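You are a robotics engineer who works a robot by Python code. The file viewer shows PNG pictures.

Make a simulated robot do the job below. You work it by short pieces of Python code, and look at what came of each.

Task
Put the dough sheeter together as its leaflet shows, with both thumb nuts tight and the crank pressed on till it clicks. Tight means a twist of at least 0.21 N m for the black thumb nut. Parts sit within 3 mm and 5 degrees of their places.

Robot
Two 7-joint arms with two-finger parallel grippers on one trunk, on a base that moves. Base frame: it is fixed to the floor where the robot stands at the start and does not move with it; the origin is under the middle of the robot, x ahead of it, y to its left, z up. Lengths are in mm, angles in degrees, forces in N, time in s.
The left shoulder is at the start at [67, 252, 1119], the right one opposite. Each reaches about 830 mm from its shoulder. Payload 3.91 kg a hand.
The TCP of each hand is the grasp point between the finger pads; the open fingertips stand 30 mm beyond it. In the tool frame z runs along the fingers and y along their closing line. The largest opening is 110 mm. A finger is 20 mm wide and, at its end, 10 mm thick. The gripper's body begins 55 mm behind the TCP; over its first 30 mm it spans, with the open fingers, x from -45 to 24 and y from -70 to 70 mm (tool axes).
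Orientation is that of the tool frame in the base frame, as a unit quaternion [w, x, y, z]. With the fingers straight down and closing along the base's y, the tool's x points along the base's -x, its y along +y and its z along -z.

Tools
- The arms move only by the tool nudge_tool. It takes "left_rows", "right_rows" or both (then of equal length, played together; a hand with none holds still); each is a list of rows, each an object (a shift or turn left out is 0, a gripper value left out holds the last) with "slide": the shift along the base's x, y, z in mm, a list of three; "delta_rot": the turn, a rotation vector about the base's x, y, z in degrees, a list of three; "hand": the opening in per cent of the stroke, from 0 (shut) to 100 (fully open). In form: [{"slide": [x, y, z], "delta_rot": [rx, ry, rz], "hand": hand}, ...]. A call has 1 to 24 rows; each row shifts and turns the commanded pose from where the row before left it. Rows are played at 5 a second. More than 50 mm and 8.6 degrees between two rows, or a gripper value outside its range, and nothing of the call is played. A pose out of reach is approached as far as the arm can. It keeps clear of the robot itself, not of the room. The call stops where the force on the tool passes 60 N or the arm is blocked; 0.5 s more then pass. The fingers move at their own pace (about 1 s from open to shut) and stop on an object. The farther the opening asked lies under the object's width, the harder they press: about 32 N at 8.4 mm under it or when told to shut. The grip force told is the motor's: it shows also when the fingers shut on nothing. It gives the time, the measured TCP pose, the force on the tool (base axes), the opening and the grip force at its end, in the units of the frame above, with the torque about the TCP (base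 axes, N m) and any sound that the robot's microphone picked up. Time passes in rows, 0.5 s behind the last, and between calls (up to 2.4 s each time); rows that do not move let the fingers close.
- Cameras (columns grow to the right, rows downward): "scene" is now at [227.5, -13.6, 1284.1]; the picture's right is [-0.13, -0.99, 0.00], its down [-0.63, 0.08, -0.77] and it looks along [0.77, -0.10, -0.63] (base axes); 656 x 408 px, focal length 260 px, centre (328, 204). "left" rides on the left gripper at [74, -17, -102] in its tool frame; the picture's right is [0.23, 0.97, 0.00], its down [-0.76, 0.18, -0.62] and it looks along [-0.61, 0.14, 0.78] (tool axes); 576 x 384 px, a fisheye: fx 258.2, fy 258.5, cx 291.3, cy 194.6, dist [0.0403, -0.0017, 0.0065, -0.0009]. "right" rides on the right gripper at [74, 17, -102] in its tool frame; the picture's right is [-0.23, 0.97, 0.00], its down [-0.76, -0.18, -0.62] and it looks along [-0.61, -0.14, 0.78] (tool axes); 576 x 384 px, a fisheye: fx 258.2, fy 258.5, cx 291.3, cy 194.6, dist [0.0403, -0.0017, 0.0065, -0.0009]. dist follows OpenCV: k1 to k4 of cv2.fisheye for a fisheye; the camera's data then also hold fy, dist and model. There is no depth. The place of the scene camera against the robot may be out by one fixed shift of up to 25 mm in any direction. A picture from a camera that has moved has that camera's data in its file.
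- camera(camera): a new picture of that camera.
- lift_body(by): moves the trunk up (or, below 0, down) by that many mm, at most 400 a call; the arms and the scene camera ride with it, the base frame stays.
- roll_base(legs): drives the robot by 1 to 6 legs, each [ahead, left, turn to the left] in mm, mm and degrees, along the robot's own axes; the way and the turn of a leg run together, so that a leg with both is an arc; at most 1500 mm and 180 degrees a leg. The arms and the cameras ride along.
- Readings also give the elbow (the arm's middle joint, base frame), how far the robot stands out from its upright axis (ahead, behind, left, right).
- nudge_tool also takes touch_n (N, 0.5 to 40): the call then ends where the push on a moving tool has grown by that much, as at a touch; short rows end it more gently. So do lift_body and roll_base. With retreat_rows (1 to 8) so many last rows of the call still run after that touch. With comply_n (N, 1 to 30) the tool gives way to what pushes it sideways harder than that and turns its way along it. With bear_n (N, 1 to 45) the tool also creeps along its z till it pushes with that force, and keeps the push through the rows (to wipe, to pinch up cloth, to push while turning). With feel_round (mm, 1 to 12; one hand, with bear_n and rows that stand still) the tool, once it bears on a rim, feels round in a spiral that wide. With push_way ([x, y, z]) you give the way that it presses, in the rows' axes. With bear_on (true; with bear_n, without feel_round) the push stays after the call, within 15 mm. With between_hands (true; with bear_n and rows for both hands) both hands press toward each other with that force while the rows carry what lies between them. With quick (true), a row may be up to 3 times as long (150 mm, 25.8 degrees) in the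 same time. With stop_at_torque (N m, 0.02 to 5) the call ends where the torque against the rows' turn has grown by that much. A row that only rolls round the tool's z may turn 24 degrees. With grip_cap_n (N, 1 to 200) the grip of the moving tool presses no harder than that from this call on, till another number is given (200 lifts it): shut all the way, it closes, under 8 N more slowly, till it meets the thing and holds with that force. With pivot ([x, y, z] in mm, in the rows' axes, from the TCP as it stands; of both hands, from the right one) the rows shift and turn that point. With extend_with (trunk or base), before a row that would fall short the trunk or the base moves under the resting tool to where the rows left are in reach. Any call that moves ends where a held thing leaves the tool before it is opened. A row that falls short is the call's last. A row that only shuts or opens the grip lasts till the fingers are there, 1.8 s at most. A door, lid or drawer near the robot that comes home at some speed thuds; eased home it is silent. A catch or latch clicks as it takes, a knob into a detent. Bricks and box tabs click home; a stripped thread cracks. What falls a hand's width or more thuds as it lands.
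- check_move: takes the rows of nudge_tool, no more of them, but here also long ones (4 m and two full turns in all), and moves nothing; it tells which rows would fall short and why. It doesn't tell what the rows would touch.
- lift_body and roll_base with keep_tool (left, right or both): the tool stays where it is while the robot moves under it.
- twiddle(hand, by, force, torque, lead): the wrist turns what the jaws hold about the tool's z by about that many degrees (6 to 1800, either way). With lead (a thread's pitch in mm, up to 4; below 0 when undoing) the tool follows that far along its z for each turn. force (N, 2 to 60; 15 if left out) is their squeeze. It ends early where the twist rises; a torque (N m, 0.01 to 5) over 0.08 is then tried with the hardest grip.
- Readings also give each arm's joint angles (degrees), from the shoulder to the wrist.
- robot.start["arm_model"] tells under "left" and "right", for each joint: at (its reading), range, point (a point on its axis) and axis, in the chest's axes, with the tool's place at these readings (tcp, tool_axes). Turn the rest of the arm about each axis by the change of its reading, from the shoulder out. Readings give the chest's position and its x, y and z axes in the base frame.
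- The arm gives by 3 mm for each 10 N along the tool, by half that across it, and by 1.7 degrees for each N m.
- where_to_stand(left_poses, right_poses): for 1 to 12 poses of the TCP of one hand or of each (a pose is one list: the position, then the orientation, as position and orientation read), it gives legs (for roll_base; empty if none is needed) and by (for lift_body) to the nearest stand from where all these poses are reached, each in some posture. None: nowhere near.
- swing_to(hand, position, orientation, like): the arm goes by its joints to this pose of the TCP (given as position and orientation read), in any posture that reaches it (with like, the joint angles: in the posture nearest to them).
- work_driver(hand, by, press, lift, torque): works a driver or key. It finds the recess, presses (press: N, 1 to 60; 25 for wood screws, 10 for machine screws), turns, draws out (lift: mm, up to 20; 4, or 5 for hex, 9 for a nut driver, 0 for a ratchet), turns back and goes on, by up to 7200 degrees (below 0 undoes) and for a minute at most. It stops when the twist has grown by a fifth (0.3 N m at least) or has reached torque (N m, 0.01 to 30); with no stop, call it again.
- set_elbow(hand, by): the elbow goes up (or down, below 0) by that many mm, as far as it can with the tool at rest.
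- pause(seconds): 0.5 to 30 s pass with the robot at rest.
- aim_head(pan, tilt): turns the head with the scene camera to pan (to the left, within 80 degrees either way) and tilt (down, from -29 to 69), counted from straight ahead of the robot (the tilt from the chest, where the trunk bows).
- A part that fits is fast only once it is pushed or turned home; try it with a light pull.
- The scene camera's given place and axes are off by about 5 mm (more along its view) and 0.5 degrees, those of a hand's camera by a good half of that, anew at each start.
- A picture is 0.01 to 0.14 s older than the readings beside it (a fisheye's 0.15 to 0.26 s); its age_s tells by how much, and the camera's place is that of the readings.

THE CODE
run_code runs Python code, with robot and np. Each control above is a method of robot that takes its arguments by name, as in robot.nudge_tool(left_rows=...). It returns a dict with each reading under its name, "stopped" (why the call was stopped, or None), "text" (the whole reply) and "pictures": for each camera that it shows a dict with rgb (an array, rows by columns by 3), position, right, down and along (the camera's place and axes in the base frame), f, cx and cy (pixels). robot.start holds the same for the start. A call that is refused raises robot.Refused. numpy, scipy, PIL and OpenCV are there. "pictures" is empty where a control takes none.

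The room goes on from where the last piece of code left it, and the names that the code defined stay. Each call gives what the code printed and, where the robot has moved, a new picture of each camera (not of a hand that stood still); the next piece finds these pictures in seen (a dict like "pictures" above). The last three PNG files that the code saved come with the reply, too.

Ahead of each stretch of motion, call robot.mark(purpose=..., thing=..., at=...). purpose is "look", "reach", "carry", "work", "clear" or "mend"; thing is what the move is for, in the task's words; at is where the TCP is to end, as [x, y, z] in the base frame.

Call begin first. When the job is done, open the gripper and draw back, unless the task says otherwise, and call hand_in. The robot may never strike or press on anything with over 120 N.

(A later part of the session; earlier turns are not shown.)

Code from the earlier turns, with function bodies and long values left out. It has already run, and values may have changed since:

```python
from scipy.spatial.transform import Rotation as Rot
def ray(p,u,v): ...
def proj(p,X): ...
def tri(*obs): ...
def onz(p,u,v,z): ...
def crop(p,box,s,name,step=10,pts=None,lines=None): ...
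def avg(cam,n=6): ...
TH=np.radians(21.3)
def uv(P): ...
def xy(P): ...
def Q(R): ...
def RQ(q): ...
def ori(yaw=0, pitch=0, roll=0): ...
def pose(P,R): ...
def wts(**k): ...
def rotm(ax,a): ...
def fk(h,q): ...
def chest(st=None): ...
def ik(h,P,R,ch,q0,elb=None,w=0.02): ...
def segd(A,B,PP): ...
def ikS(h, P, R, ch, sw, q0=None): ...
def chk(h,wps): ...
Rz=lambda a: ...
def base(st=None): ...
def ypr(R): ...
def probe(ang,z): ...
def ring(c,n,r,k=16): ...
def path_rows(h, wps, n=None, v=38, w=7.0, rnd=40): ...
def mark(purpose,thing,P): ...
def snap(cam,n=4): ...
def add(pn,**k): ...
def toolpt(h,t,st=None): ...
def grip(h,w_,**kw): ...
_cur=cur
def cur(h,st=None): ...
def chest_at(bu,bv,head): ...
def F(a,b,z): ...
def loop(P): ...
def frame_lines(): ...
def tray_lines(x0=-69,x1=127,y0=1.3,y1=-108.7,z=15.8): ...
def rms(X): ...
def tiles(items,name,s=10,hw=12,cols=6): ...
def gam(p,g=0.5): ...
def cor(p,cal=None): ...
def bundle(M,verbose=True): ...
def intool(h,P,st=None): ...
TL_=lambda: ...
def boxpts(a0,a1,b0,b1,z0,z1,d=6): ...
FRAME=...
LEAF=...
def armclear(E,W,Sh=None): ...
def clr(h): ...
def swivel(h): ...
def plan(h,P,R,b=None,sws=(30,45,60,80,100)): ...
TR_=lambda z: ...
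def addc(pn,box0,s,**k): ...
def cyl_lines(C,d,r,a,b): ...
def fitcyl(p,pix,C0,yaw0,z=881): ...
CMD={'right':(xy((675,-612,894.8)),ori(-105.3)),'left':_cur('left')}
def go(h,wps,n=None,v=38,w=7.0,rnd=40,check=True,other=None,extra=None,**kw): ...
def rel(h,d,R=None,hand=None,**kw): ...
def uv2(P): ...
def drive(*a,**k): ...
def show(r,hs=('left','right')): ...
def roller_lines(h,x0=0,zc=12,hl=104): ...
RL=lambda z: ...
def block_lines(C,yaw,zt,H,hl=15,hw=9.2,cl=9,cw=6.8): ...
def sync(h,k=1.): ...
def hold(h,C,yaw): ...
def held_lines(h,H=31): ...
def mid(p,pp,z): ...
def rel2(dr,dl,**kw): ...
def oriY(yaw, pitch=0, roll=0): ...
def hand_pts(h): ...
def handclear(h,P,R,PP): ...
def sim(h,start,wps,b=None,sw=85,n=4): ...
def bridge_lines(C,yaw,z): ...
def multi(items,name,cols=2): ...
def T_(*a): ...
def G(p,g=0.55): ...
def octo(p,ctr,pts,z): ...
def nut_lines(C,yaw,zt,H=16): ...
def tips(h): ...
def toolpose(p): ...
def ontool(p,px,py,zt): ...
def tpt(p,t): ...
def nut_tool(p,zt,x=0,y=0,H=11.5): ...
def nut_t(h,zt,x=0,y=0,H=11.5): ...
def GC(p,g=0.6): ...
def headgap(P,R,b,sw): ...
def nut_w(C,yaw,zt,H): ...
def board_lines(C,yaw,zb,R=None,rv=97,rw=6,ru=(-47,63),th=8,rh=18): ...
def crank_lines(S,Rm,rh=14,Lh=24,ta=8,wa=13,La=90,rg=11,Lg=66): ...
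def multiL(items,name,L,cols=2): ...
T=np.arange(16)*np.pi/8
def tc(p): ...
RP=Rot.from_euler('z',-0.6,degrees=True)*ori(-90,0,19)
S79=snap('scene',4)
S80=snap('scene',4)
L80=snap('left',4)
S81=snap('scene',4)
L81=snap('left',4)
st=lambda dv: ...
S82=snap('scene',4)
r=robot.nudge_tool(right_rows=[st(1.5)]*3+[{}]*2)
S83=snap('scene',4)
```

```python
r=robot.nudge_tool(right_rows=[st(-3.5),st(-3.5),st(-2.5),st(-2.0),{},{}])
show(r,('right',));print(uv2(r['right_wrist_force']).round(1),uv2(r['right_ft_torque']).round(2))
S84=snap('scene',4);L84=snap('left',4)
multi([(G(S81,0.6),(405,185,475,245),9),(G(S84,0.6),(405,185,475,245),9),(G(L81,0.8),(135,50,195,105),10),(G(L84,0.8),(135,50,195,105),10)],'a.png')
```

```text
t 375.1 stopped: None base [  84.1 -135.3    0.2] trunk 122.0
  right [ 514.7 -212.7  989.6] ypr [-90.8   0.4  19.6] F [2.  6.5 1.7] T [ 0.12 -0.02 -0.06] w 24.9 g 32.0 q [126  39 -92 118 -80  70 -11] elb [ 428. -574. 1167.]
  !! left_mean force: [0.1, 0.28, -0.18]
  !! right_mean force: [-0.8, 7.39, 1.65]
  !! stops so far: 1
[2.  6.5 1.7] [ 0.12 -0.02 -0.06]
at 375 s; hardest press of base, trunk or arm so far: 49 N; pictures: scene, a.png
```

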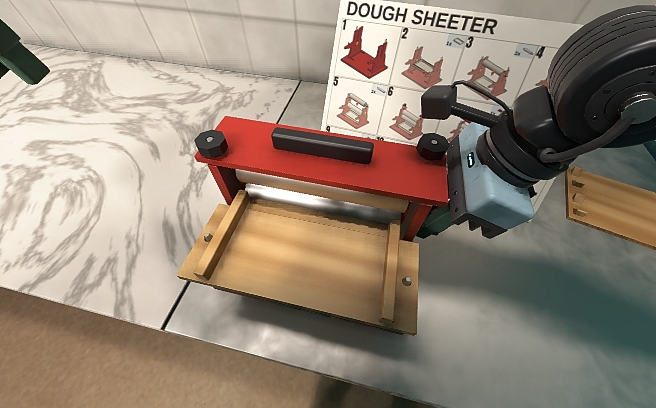

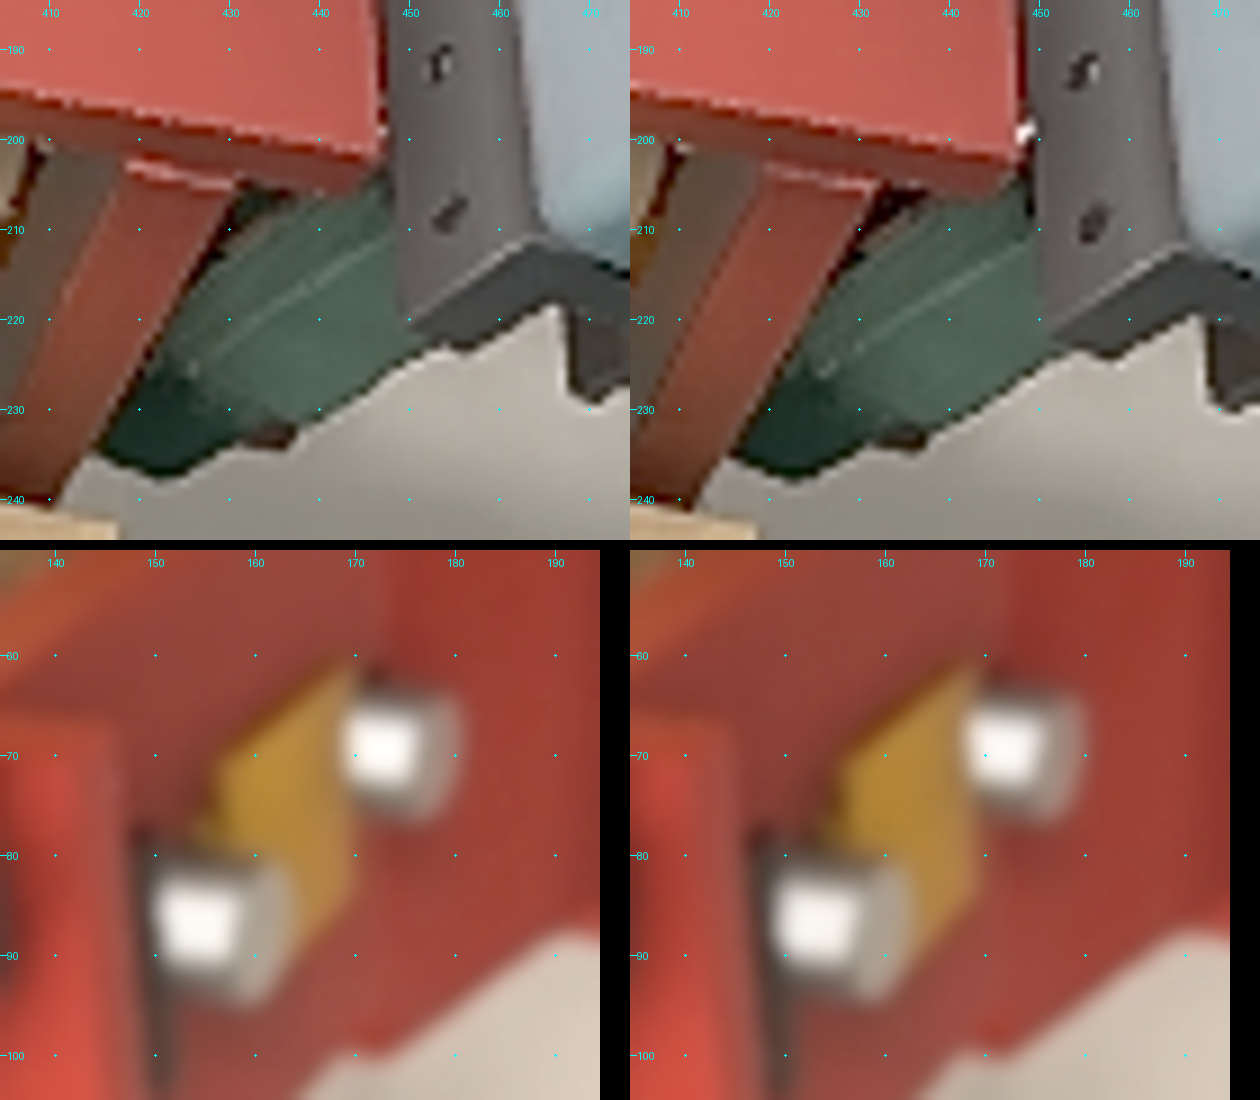

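```python
mark('clear','crank',(516,-265,1030))
r=robot.nudge_tool(right_rows=[st(2.6)]);show(r,('right',))
r=robot.nudge_tool(right_rows=[{'hand':0},{},{},{},{}],grip_cap_n=1.5);show(r,('right',))
CMD['right']=_cur('right')
S85=snap('scene',4);R85=snap('right',4)
crop(G(S85,0.6),(385,170,505,290),8,'a.png',10)
```

```text
t 375.5 stopped: None base [  84.1 -135.4    0.2] trunk 122.0
  right [ 514.7 -212.7  989.6] ypr [-90.8   0.4  19.6] F [1.7 3.3 1.4] T [ 0.15 -0.03 -0.02] w 24.9 g 31.9 q [126  39 -92 118 -80  70 -11] elb [ 426. -573. 1168.]
  !! stops so far: 1
t 376.6 stopped: None base [  84.1 -135.3    0.2] trunk 122.0
  right [ 514.9 -212.9  989.3] ypr [-90.7   0.3  19.3] F [2.3 1.3 1.6] T [ 0.03 -0.08 -0.05] w 25.7 g 3.4 q [126  39 -92 118 -80  70 -11] elb [ 427. -570. 1167.]
  !! left_mean force: [-0.19, -0.16, 0.23]
  !! right_mean force: [1.12, 2.79, 1.87]
  !! stops so far: 1
at 377 s; hardest press of base, trunk or arm so far: 49 N; pictures: scene, a.png
```

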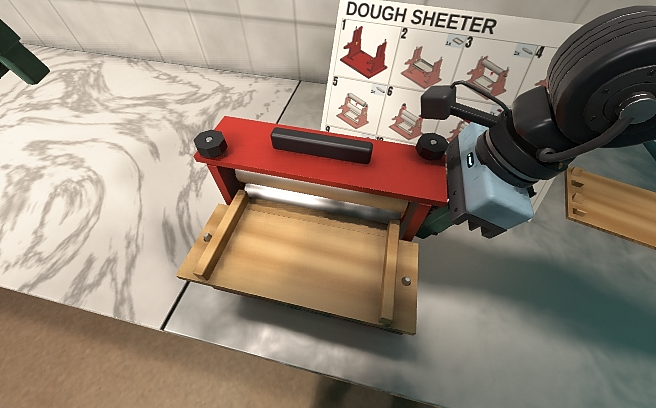

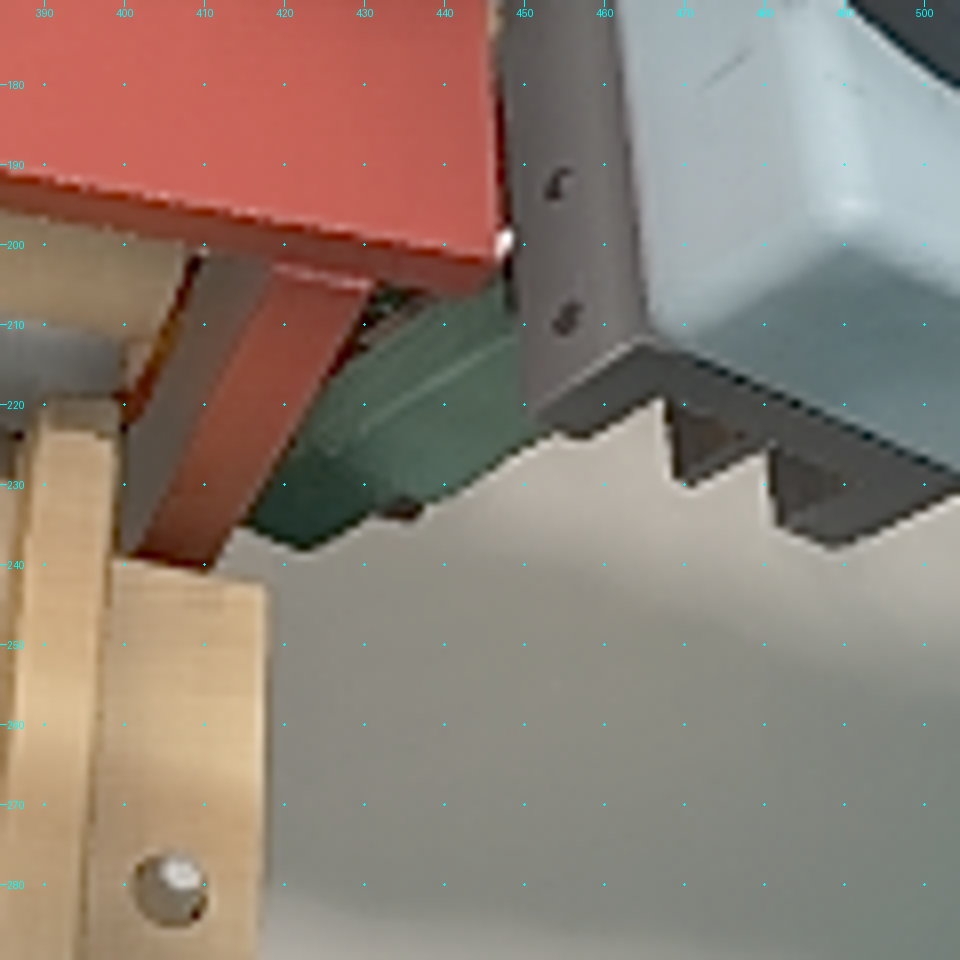

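```python
r=robot.nudge_tool(right_rows=[{'hand':float(46/1.1)}],grip_cap_n=200);show(r,('right',))
S86=snap('scene',2)
CMD['right']=_cur('right');P0=uv2(CMD['right'][0])
r=go('right',[(P0+[0,-10,32],None,None),(P0+[0,-52,55],None,None)],v=14,rnd=6)
S87=snap('scene',4);R87=snap('right',4)
crop(G(R87,0.7),(180,30,480,240),4,'a.png',20)
crop(G(S87,0.6),(385,170,505,290),8,'b.png',10)
```

```text
t 377.6 stopped: None base [  84.1 -135.3    0.2] trunk 122.0
  right [ 514.8 -212.8  989.2] ypr [-90.6   0.3  19.5] F [-0.6 -0.2  0.1] T [-0.01 -0.01  0.04] w 45.4 g 0.0 q [126  39 -92 118 -80  70 -11] elb [ 427. -570. 1167.]
  !! left_mean force: [-0.06, 0.0, -0.03]
  !! right_mean force: [-0.01, 0.21, 0.25]
  !! stops so far: 1
t 379.7 stopped: None base [  84.1 -135.3    0.2] trunk 122.0
  right [ 513.6 -263.8 1042.5] ypr [-90.7   0.4  19. ] F [0.7 0.2 0.3] T [0.03 0.02 0.  ] w 45.4 g 0.1 q [130  47 -87 119 -72  78 -17] elb [ 396. -609. 1184.]
  !! stops so far: 1
at 380 s; hardest press of base, trunk or arm so far: 49 N; pictures: scene, right, a.png, b.png
```

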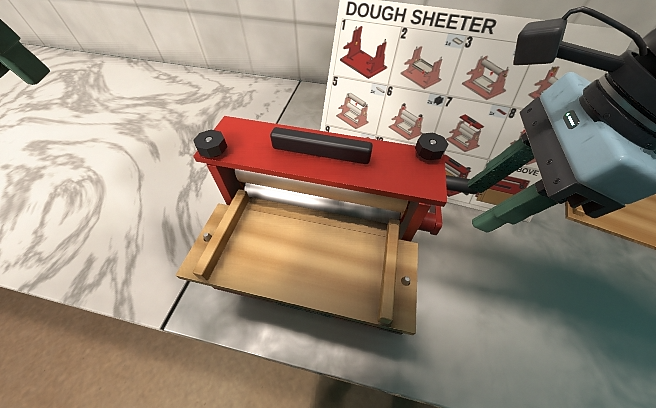

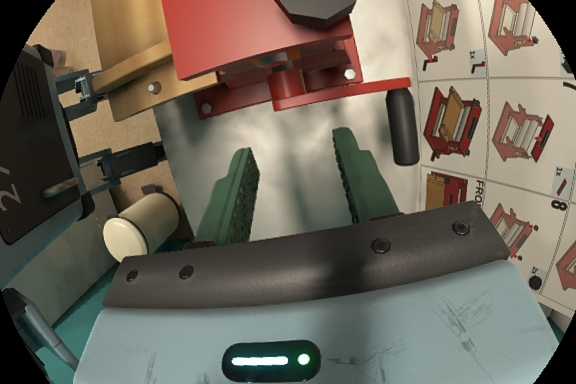

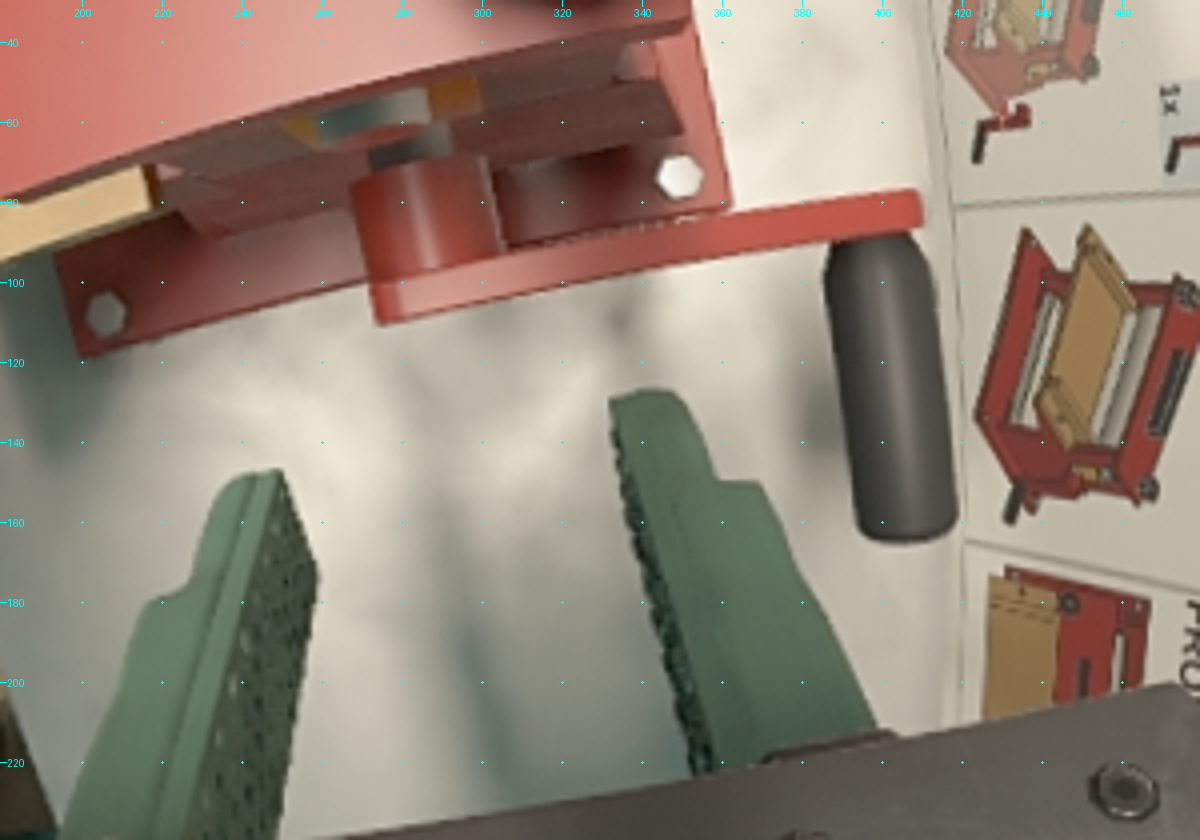

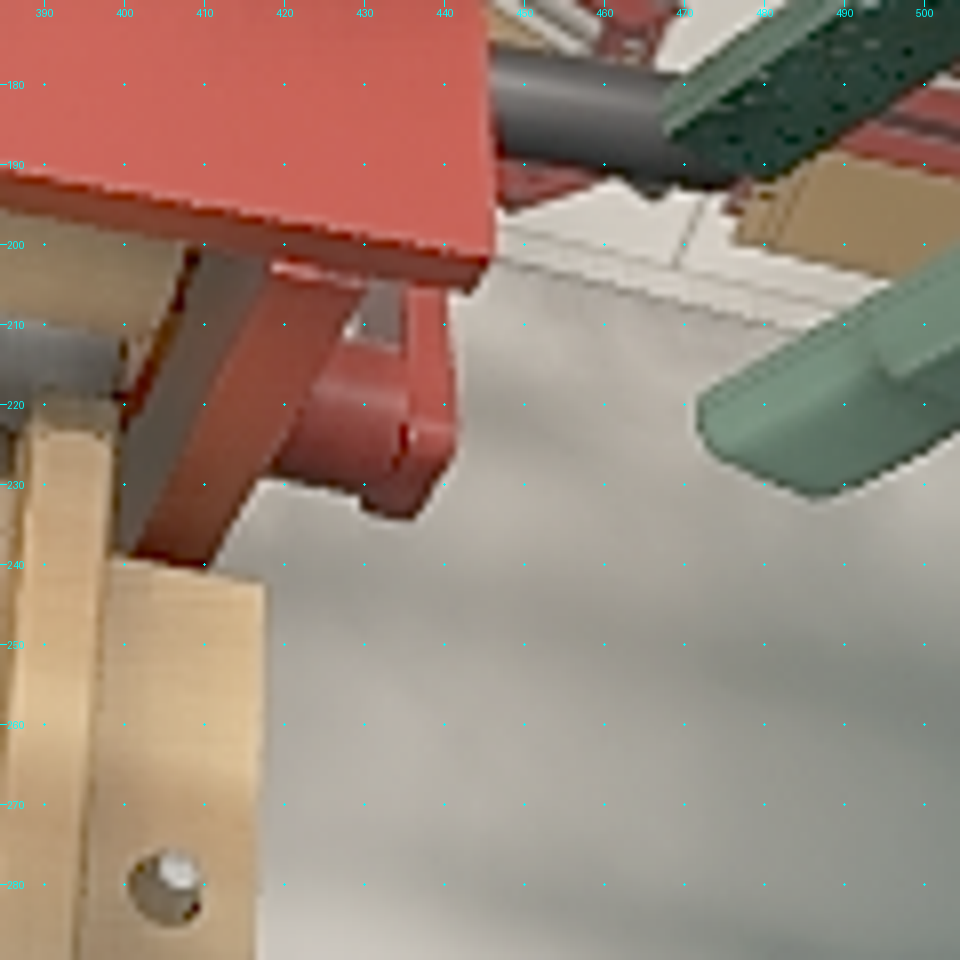

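```python
c=tc(R87)
for n,px,z in [('hub L',(267.5,80),965.5),('hub R',(302.5,75),965.5),('face',(284,70.7),977),('handle L1',(386.3,105),965),('handle R1',(413.5,102),965),('handle L2',(393,155),965),('handle R2',(418.7,154),965),('end',(406,165),968),('arm out near',(280,109.5),977),('arm out far',(405,87),977)]:
    print(n,uv(onz(c,*px,z)).round(1))
print(T_((c,402.5,122),(cor(S87),457,183.5)))
AX=np.array([515.2,-276,965.3]);LA=80
def crankpose(th,pit,roll=24,dep=18,du=0):
    R_=Rot.from_euler('z',-0.6,degrees=True)*ori(-90,pit,roll)
    cpt=AX+[LA*np.cos(np.radians(th))+du,0,-LA*np.sin(np.radians(th))]
    return cpt-uv2(R_.apply([0,0,dep])),R_
BR=np.array([[u_,v_,z_] for u_ in np.linspace(478,556,14) for v_ in (-206,-195) for z_ in (1048,1056)]+[[543+16*np.cos(t),-187+16*np.sin(t),1073] for t in T]+[[u_,-198,z_] for u_ in np.linspace(373,472,15) for z_ in (972,980)]+[[515.5+13*np.cos(t),-230,965.5+13*np.sin(t)] for t in T])
for th,pit,dep in ((0,30,55),(0,30,18),(30,20,18),(60,10,18),(90,0,18),(90,0,60)):
    P,R_=crankpose(th,pit,dep=dep);plan('right',tuple(P.round().tolist()),R_,sws=(88,));print('   ',handclear('right',P,R_,FRAME),handclear('right',P,R_,BR),handclear('right',P,R_,LEAF))
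```

```text
hub L [ 502.3 -204.4  965.5]
hub R [ 528.3 -207.   965.5]
face [ 516.6 -202.4  977. ]
handle L1 [ 585.7 -240.7  965. ]
handle R1 [ 608.  -241.7  965. ]
handle L2 [ 585.1 -280.1  965. ]
handle R2 [ 607.1 -283.2  965. ]
end [ 594.2 -289.3  968. ]
arm out near [ 507.5 -228.4  977. ]
arm out far [ 598.5 -229.4  977. ]
(array([ 595.5, -256.9,  966.2]), [1.5, 1.5])
right (570.0, -298.0, 1009.0) sw 88 [ 126   58  -93  128 -105   58  -20] d 333 E [ 350. -653. 1156.] {'frame': 157, 'leaf': 236, 'wall': 25} 
    73 52 100
right (587.0, -283.0, 980.0) sw 88 [ 121   55  -93  125 -110   56  -19] d 349 E [ 369. -639. 1139.] {'frame': 129, 'leaf': 208, 'wall': 39} 
    40 32 73
right (579.0, -283.0, 941.0) sw 88 [ 117   53  -94  121 -102   57  -23] d 370 E [ 376. -633. 1124.] {'frame': 120, 'leaf': 178, 'wall': 45} 
    36 21 58
right (552.0, -283.0, 912.0) sw 88 [114  53 -94 120 -95  59 -24] d 374 E [ 377. -631. 1112.] {'frame': 118, 'leaf': 166, 'wall': 47} 
    34 23 66
right (515.0, -283.0, 902.0) sw 88 [113  53 -94 121 -87  62 -24] d 368 E [ 374. -633. 1108.] {'frame': 118, 'leaf': 168, 'wall': 45} 
    35 28 101
right (515.0, -300.0, 940.0) sw 88 [118  56 -94 122 -81  65 -26] d 364 E [ 362. -645. 1130.] {'frame': 140, 'leaf': 185, 'wall': 33} 
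    54 40 112
at 380 s; hardest press of base, trunk or arm so far: 49 N; pictures: none, as the robot has not moved
```

```python
AX=np.array([515.0,-274,965.3]);LA=81
P1,R1=crankpose(0,30,dep=52);P2,R2=crankpose(0,30,dep=18)
mark('reach','crank',P2)
r=go('right',[(P1+[0,6,0],R1,40),(P2,R2,36)],v=20,rnd=10)
print(clr('right'))
R88=snap('right',4);S88=snap('scene',4)
q=tc(R88);q['rgb']=gam(R88,0.6)
CK=dict(rh=12.6,Lh=18.5,ta=8,wa=12,La=81,rg=11,Lg=60)
crop(q,(130,50,400,240),4,'a.png',20,lines=crank_lines(xy((515.5,-202.5,965.3)),Rot.from_euler('z',TH-0.0115),**CK)+tips('right'))
```

```text
t 381.8 stopped: None base [  84.1 -135.4    0.2] trunk 122.0
  right [ 589.1 -281.1  978.1] ypr [-90.7  30.1  23.1] F [ 0.1 -0.7 -0.2] T [ 0.01 -0.03  0.02] w 35.6 g 0.1 q [ 120   54  -93  124 -111   57  -18] elb [ 372. -633. 1136.]
  !! stops so far: 1
{'frame': 126, 'leaf': 206, 'wall': 42}
at 382 s; hardest press of base, trunk or arm so far: 49 N; pictures: scene, right, a.png
```

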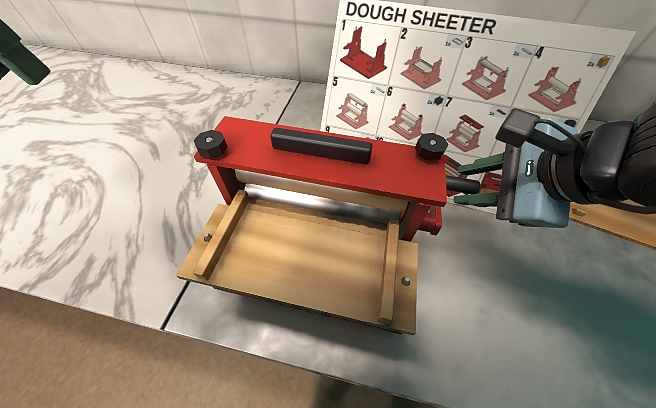

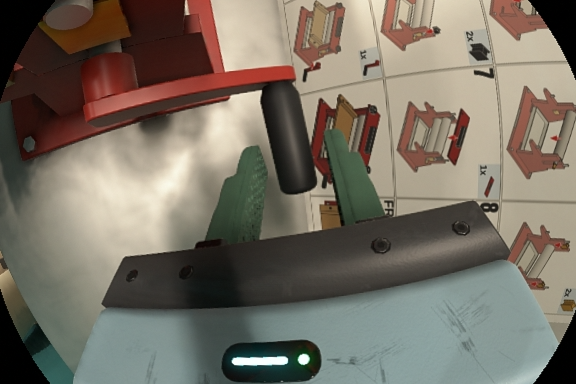

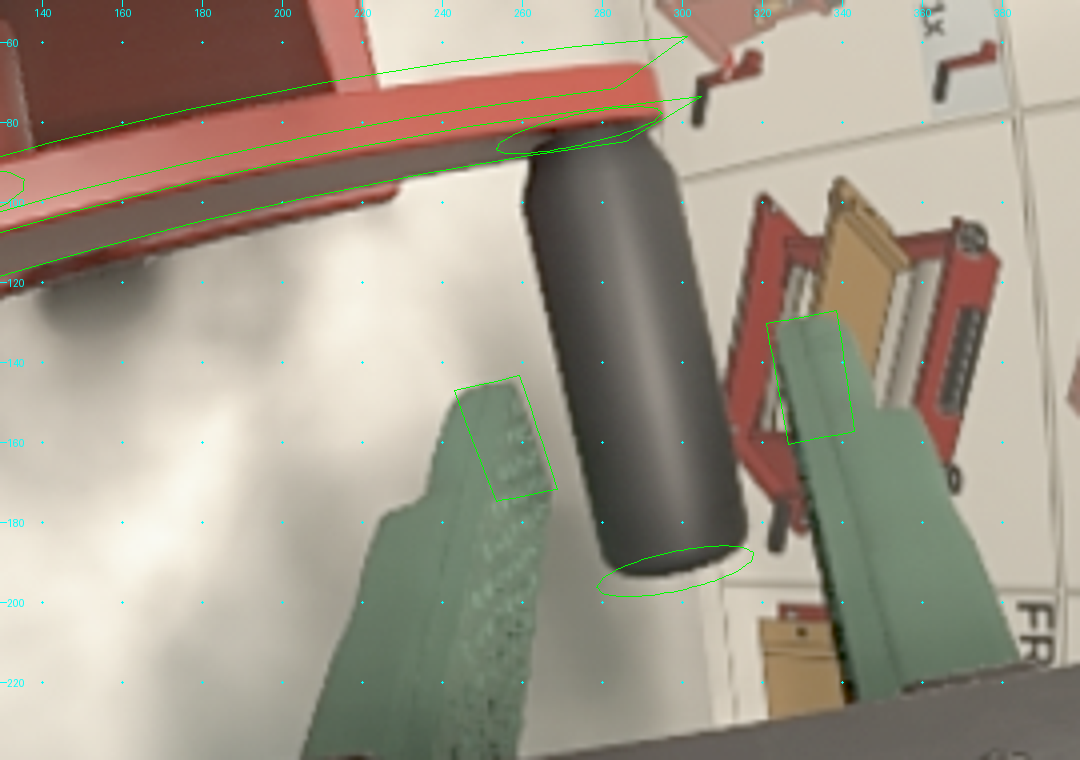

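```python
Pe,Re=crankpose(90,0,du=-1)
mark('work','crank',Pe)
wps=[crankpose(th,30-th/3,du=-th/90)+((24,) if th==5 else (None,)) for th in range(5,91,5)]
r=go('right',wps,n=24,rnd=2,touch_n=6)
R89=snap('right',4);S89=snap('scene',4)
def crk(th): return crank_lines(xy((515.8,-202.5,965.3)),Rot.from_euler('z',TH-0.0115)*Rot.from_euler('y',th,degrees=True),**CK)
q=tc(R89);q['rgb']=gam(R89,0.6)
crop(q,(150,0,420,240),4,'a.png',20,lines=crk(90))
```

```text
t 387.3 stopped: None base [  84.1 -135.3    0.2] trunk 122.0
  right [ 515.5 -280.9  899.7] ypr [-90.4   0.2  23.3] F [1.4 0.1 0.1] T [ 0.03 -0.02 -0.02] w 23.6 g 0.3 q [115  52 -97 121 -87  61 -23] elb [ 378. -629. 1114.]
  !! stops so far: 1
at 387 s; hardest press of base, trunk or arm so far: 49 N; pictures: scene, right, a.png
```

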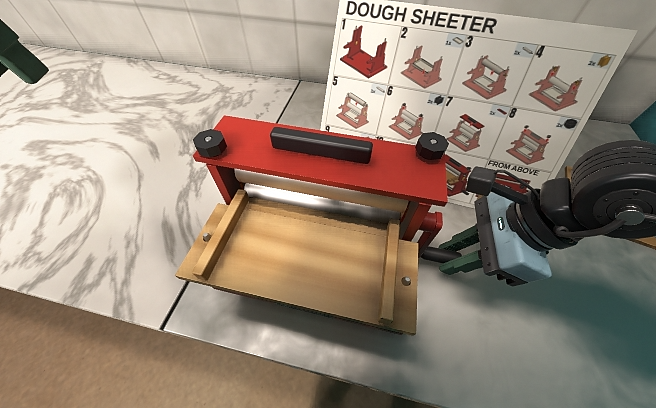

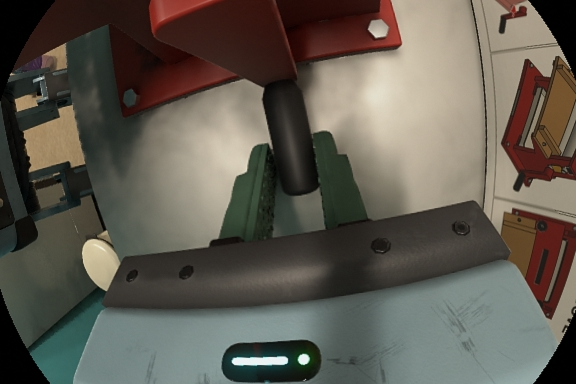

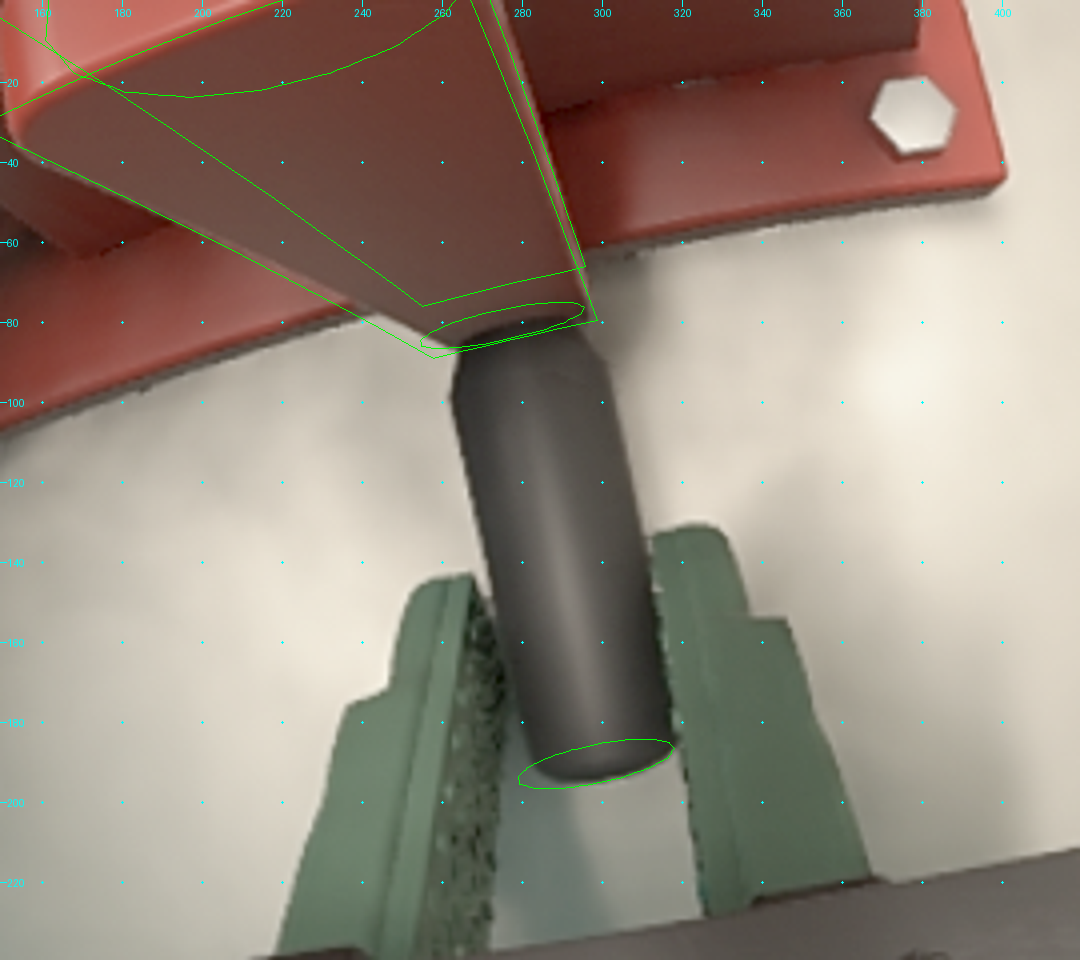

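```python
mark('clear','crank',(510,-310,1060))
grip('right',46)
r=go('right',[((514,-298,945),Re,None),((510,-310,1060),Rot.from_euler('z',-0.6,degrees=True)*ori(-90,0,16),60)],v=26)
print(clr('right'))
S90=snap('scene',6);R90=snap('right',6);L90=snap('left',6)
ALL=board_lines((424.8,-69.5),-0.66,972)+bridge_lines((518.3,-70.7),-0.66,1055.5)[:4]+crk(90)
crop(GC(S90,0.8),(160,100,500,345),3.6,'a.png',20,lines=ALL)
crop(G(R90,0.7),(80,0,430,160),3.6,'b.png',20)
crop(G(L90,0.8),(0,0,240,160),5,'c.png',20)
```

```text
t 387.8 stopped: None base [  84.1 -135.3    0.2] trunk 122.0
  right [ 515.5 -281.1  899.7] ypr [-90.5  -0.2  23.1] F [ 0.1  0.2 -0.3] T [-0.01  0.02  0.02] w 45.7 g 0.1 q [115  52 -97 121 -86  62 -24] elb [ 376. -630. 1112.]
  !! left_mean force: [0.04, -0.28, 0.17]
  !! right_mean force: [0.45, 0.57, -0.05]
  !! stops so far: 1
t 389.9 stopped: None base [  84.1 -135.3    0.2] trunk 122.0
  right [ 511.3 -311.  1057.3] ypr [-90.6   0.   15.6] F [ 0.1  0.4 -0.3] T [-0.04 -0.   -0.01] w 59.9 g 0.0 q [132  53 -87 119 -69  84 -21] elb [ 369. -635. 1187.]
  !! stops so far: 1
{'frame': 189, 'leaf': 254, 'wall': 46}
at 390 s; hardest press of base, trunk or arm so far: 49 N; pictures: scene, right, a.png, b.png, c.png
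```

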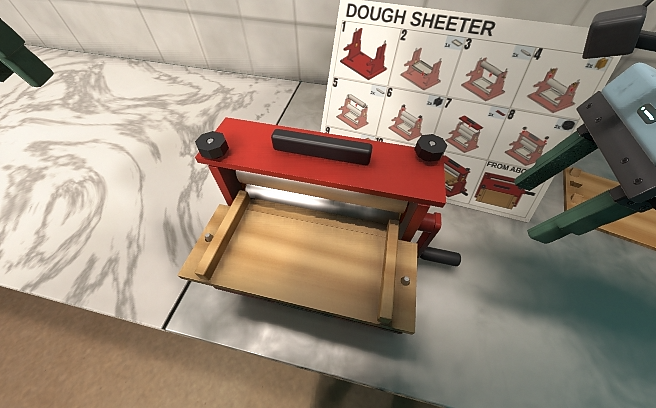

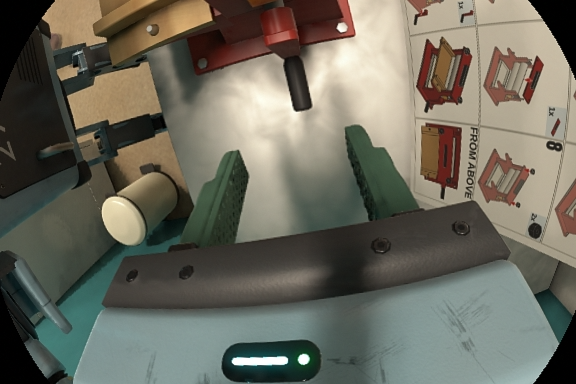

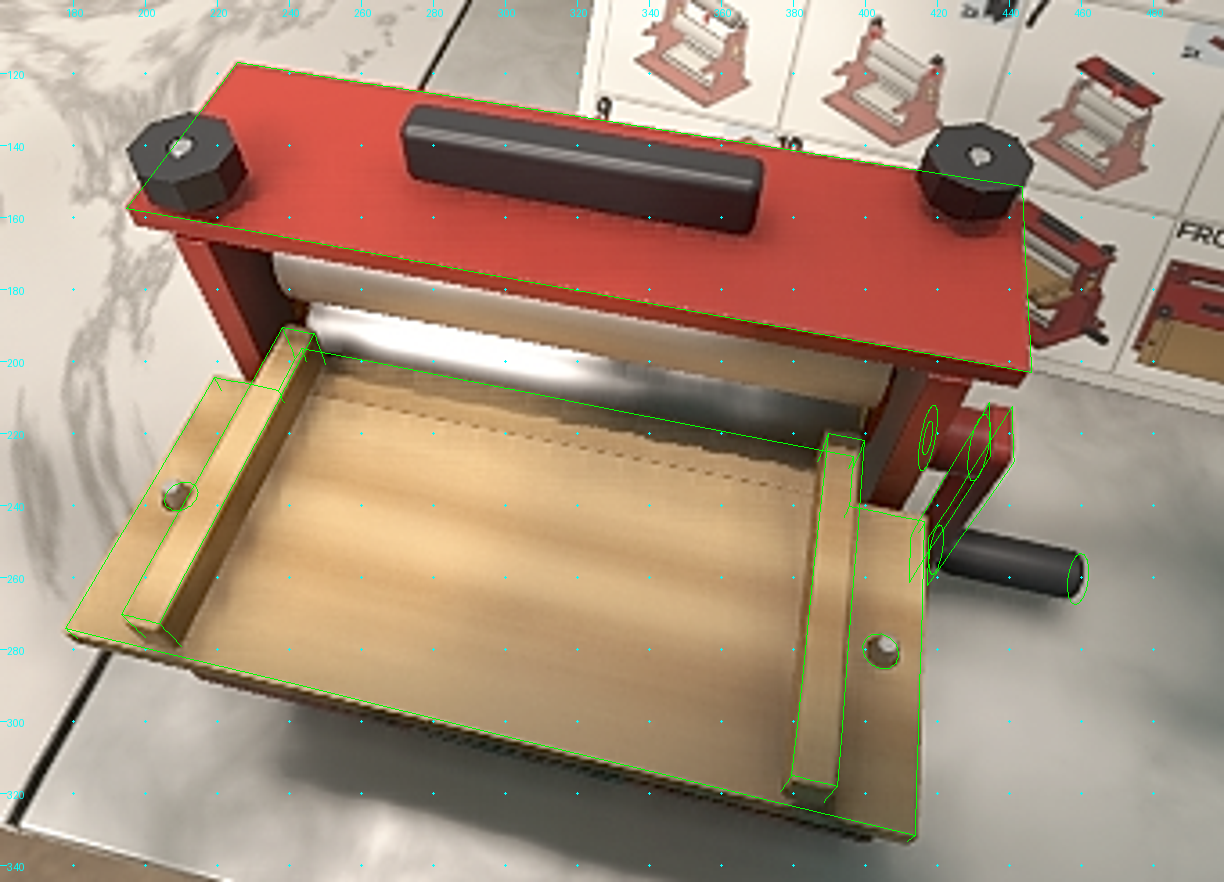

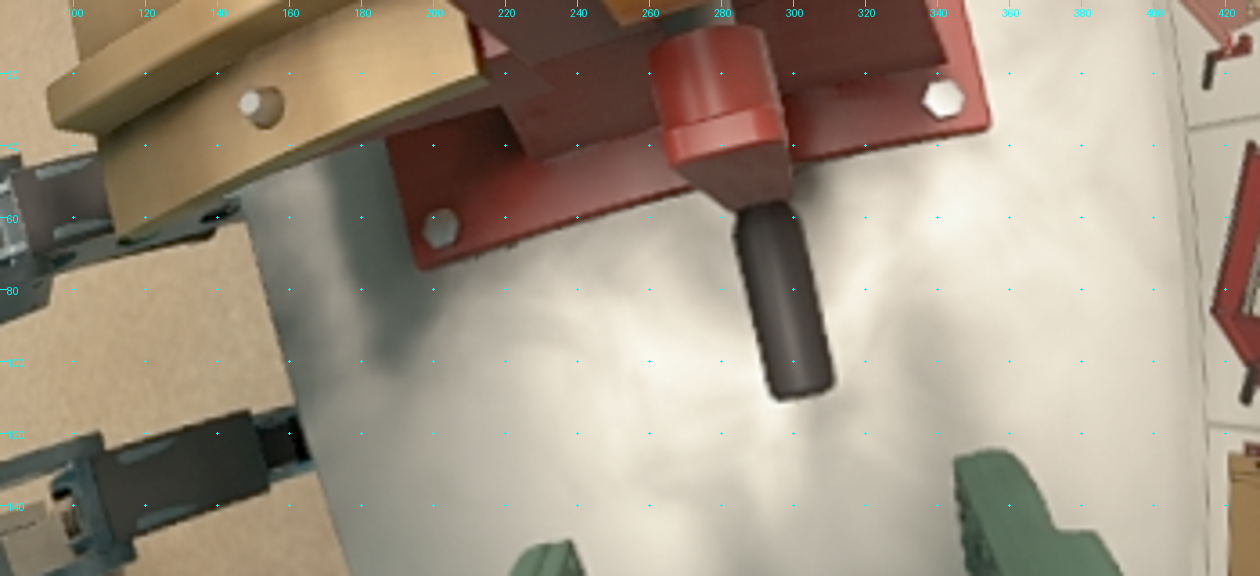

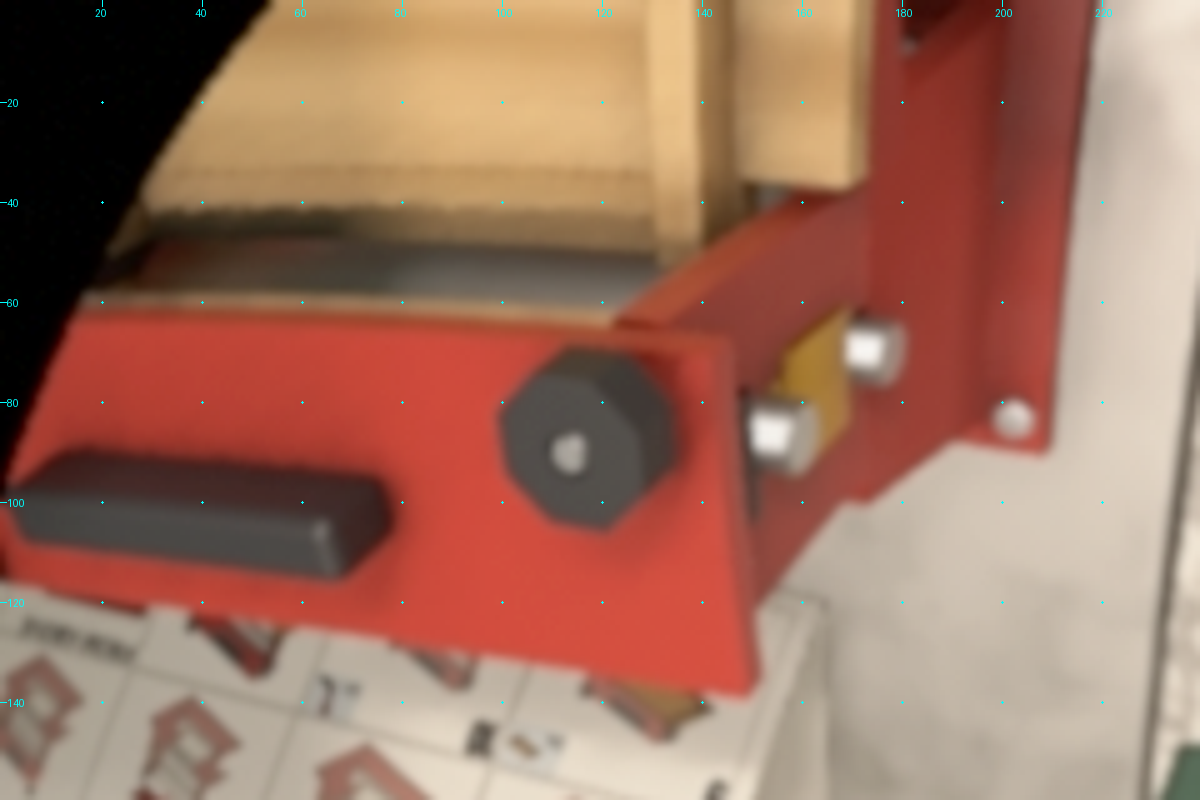

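Request:
hand_in()

```text
Handed in.
```

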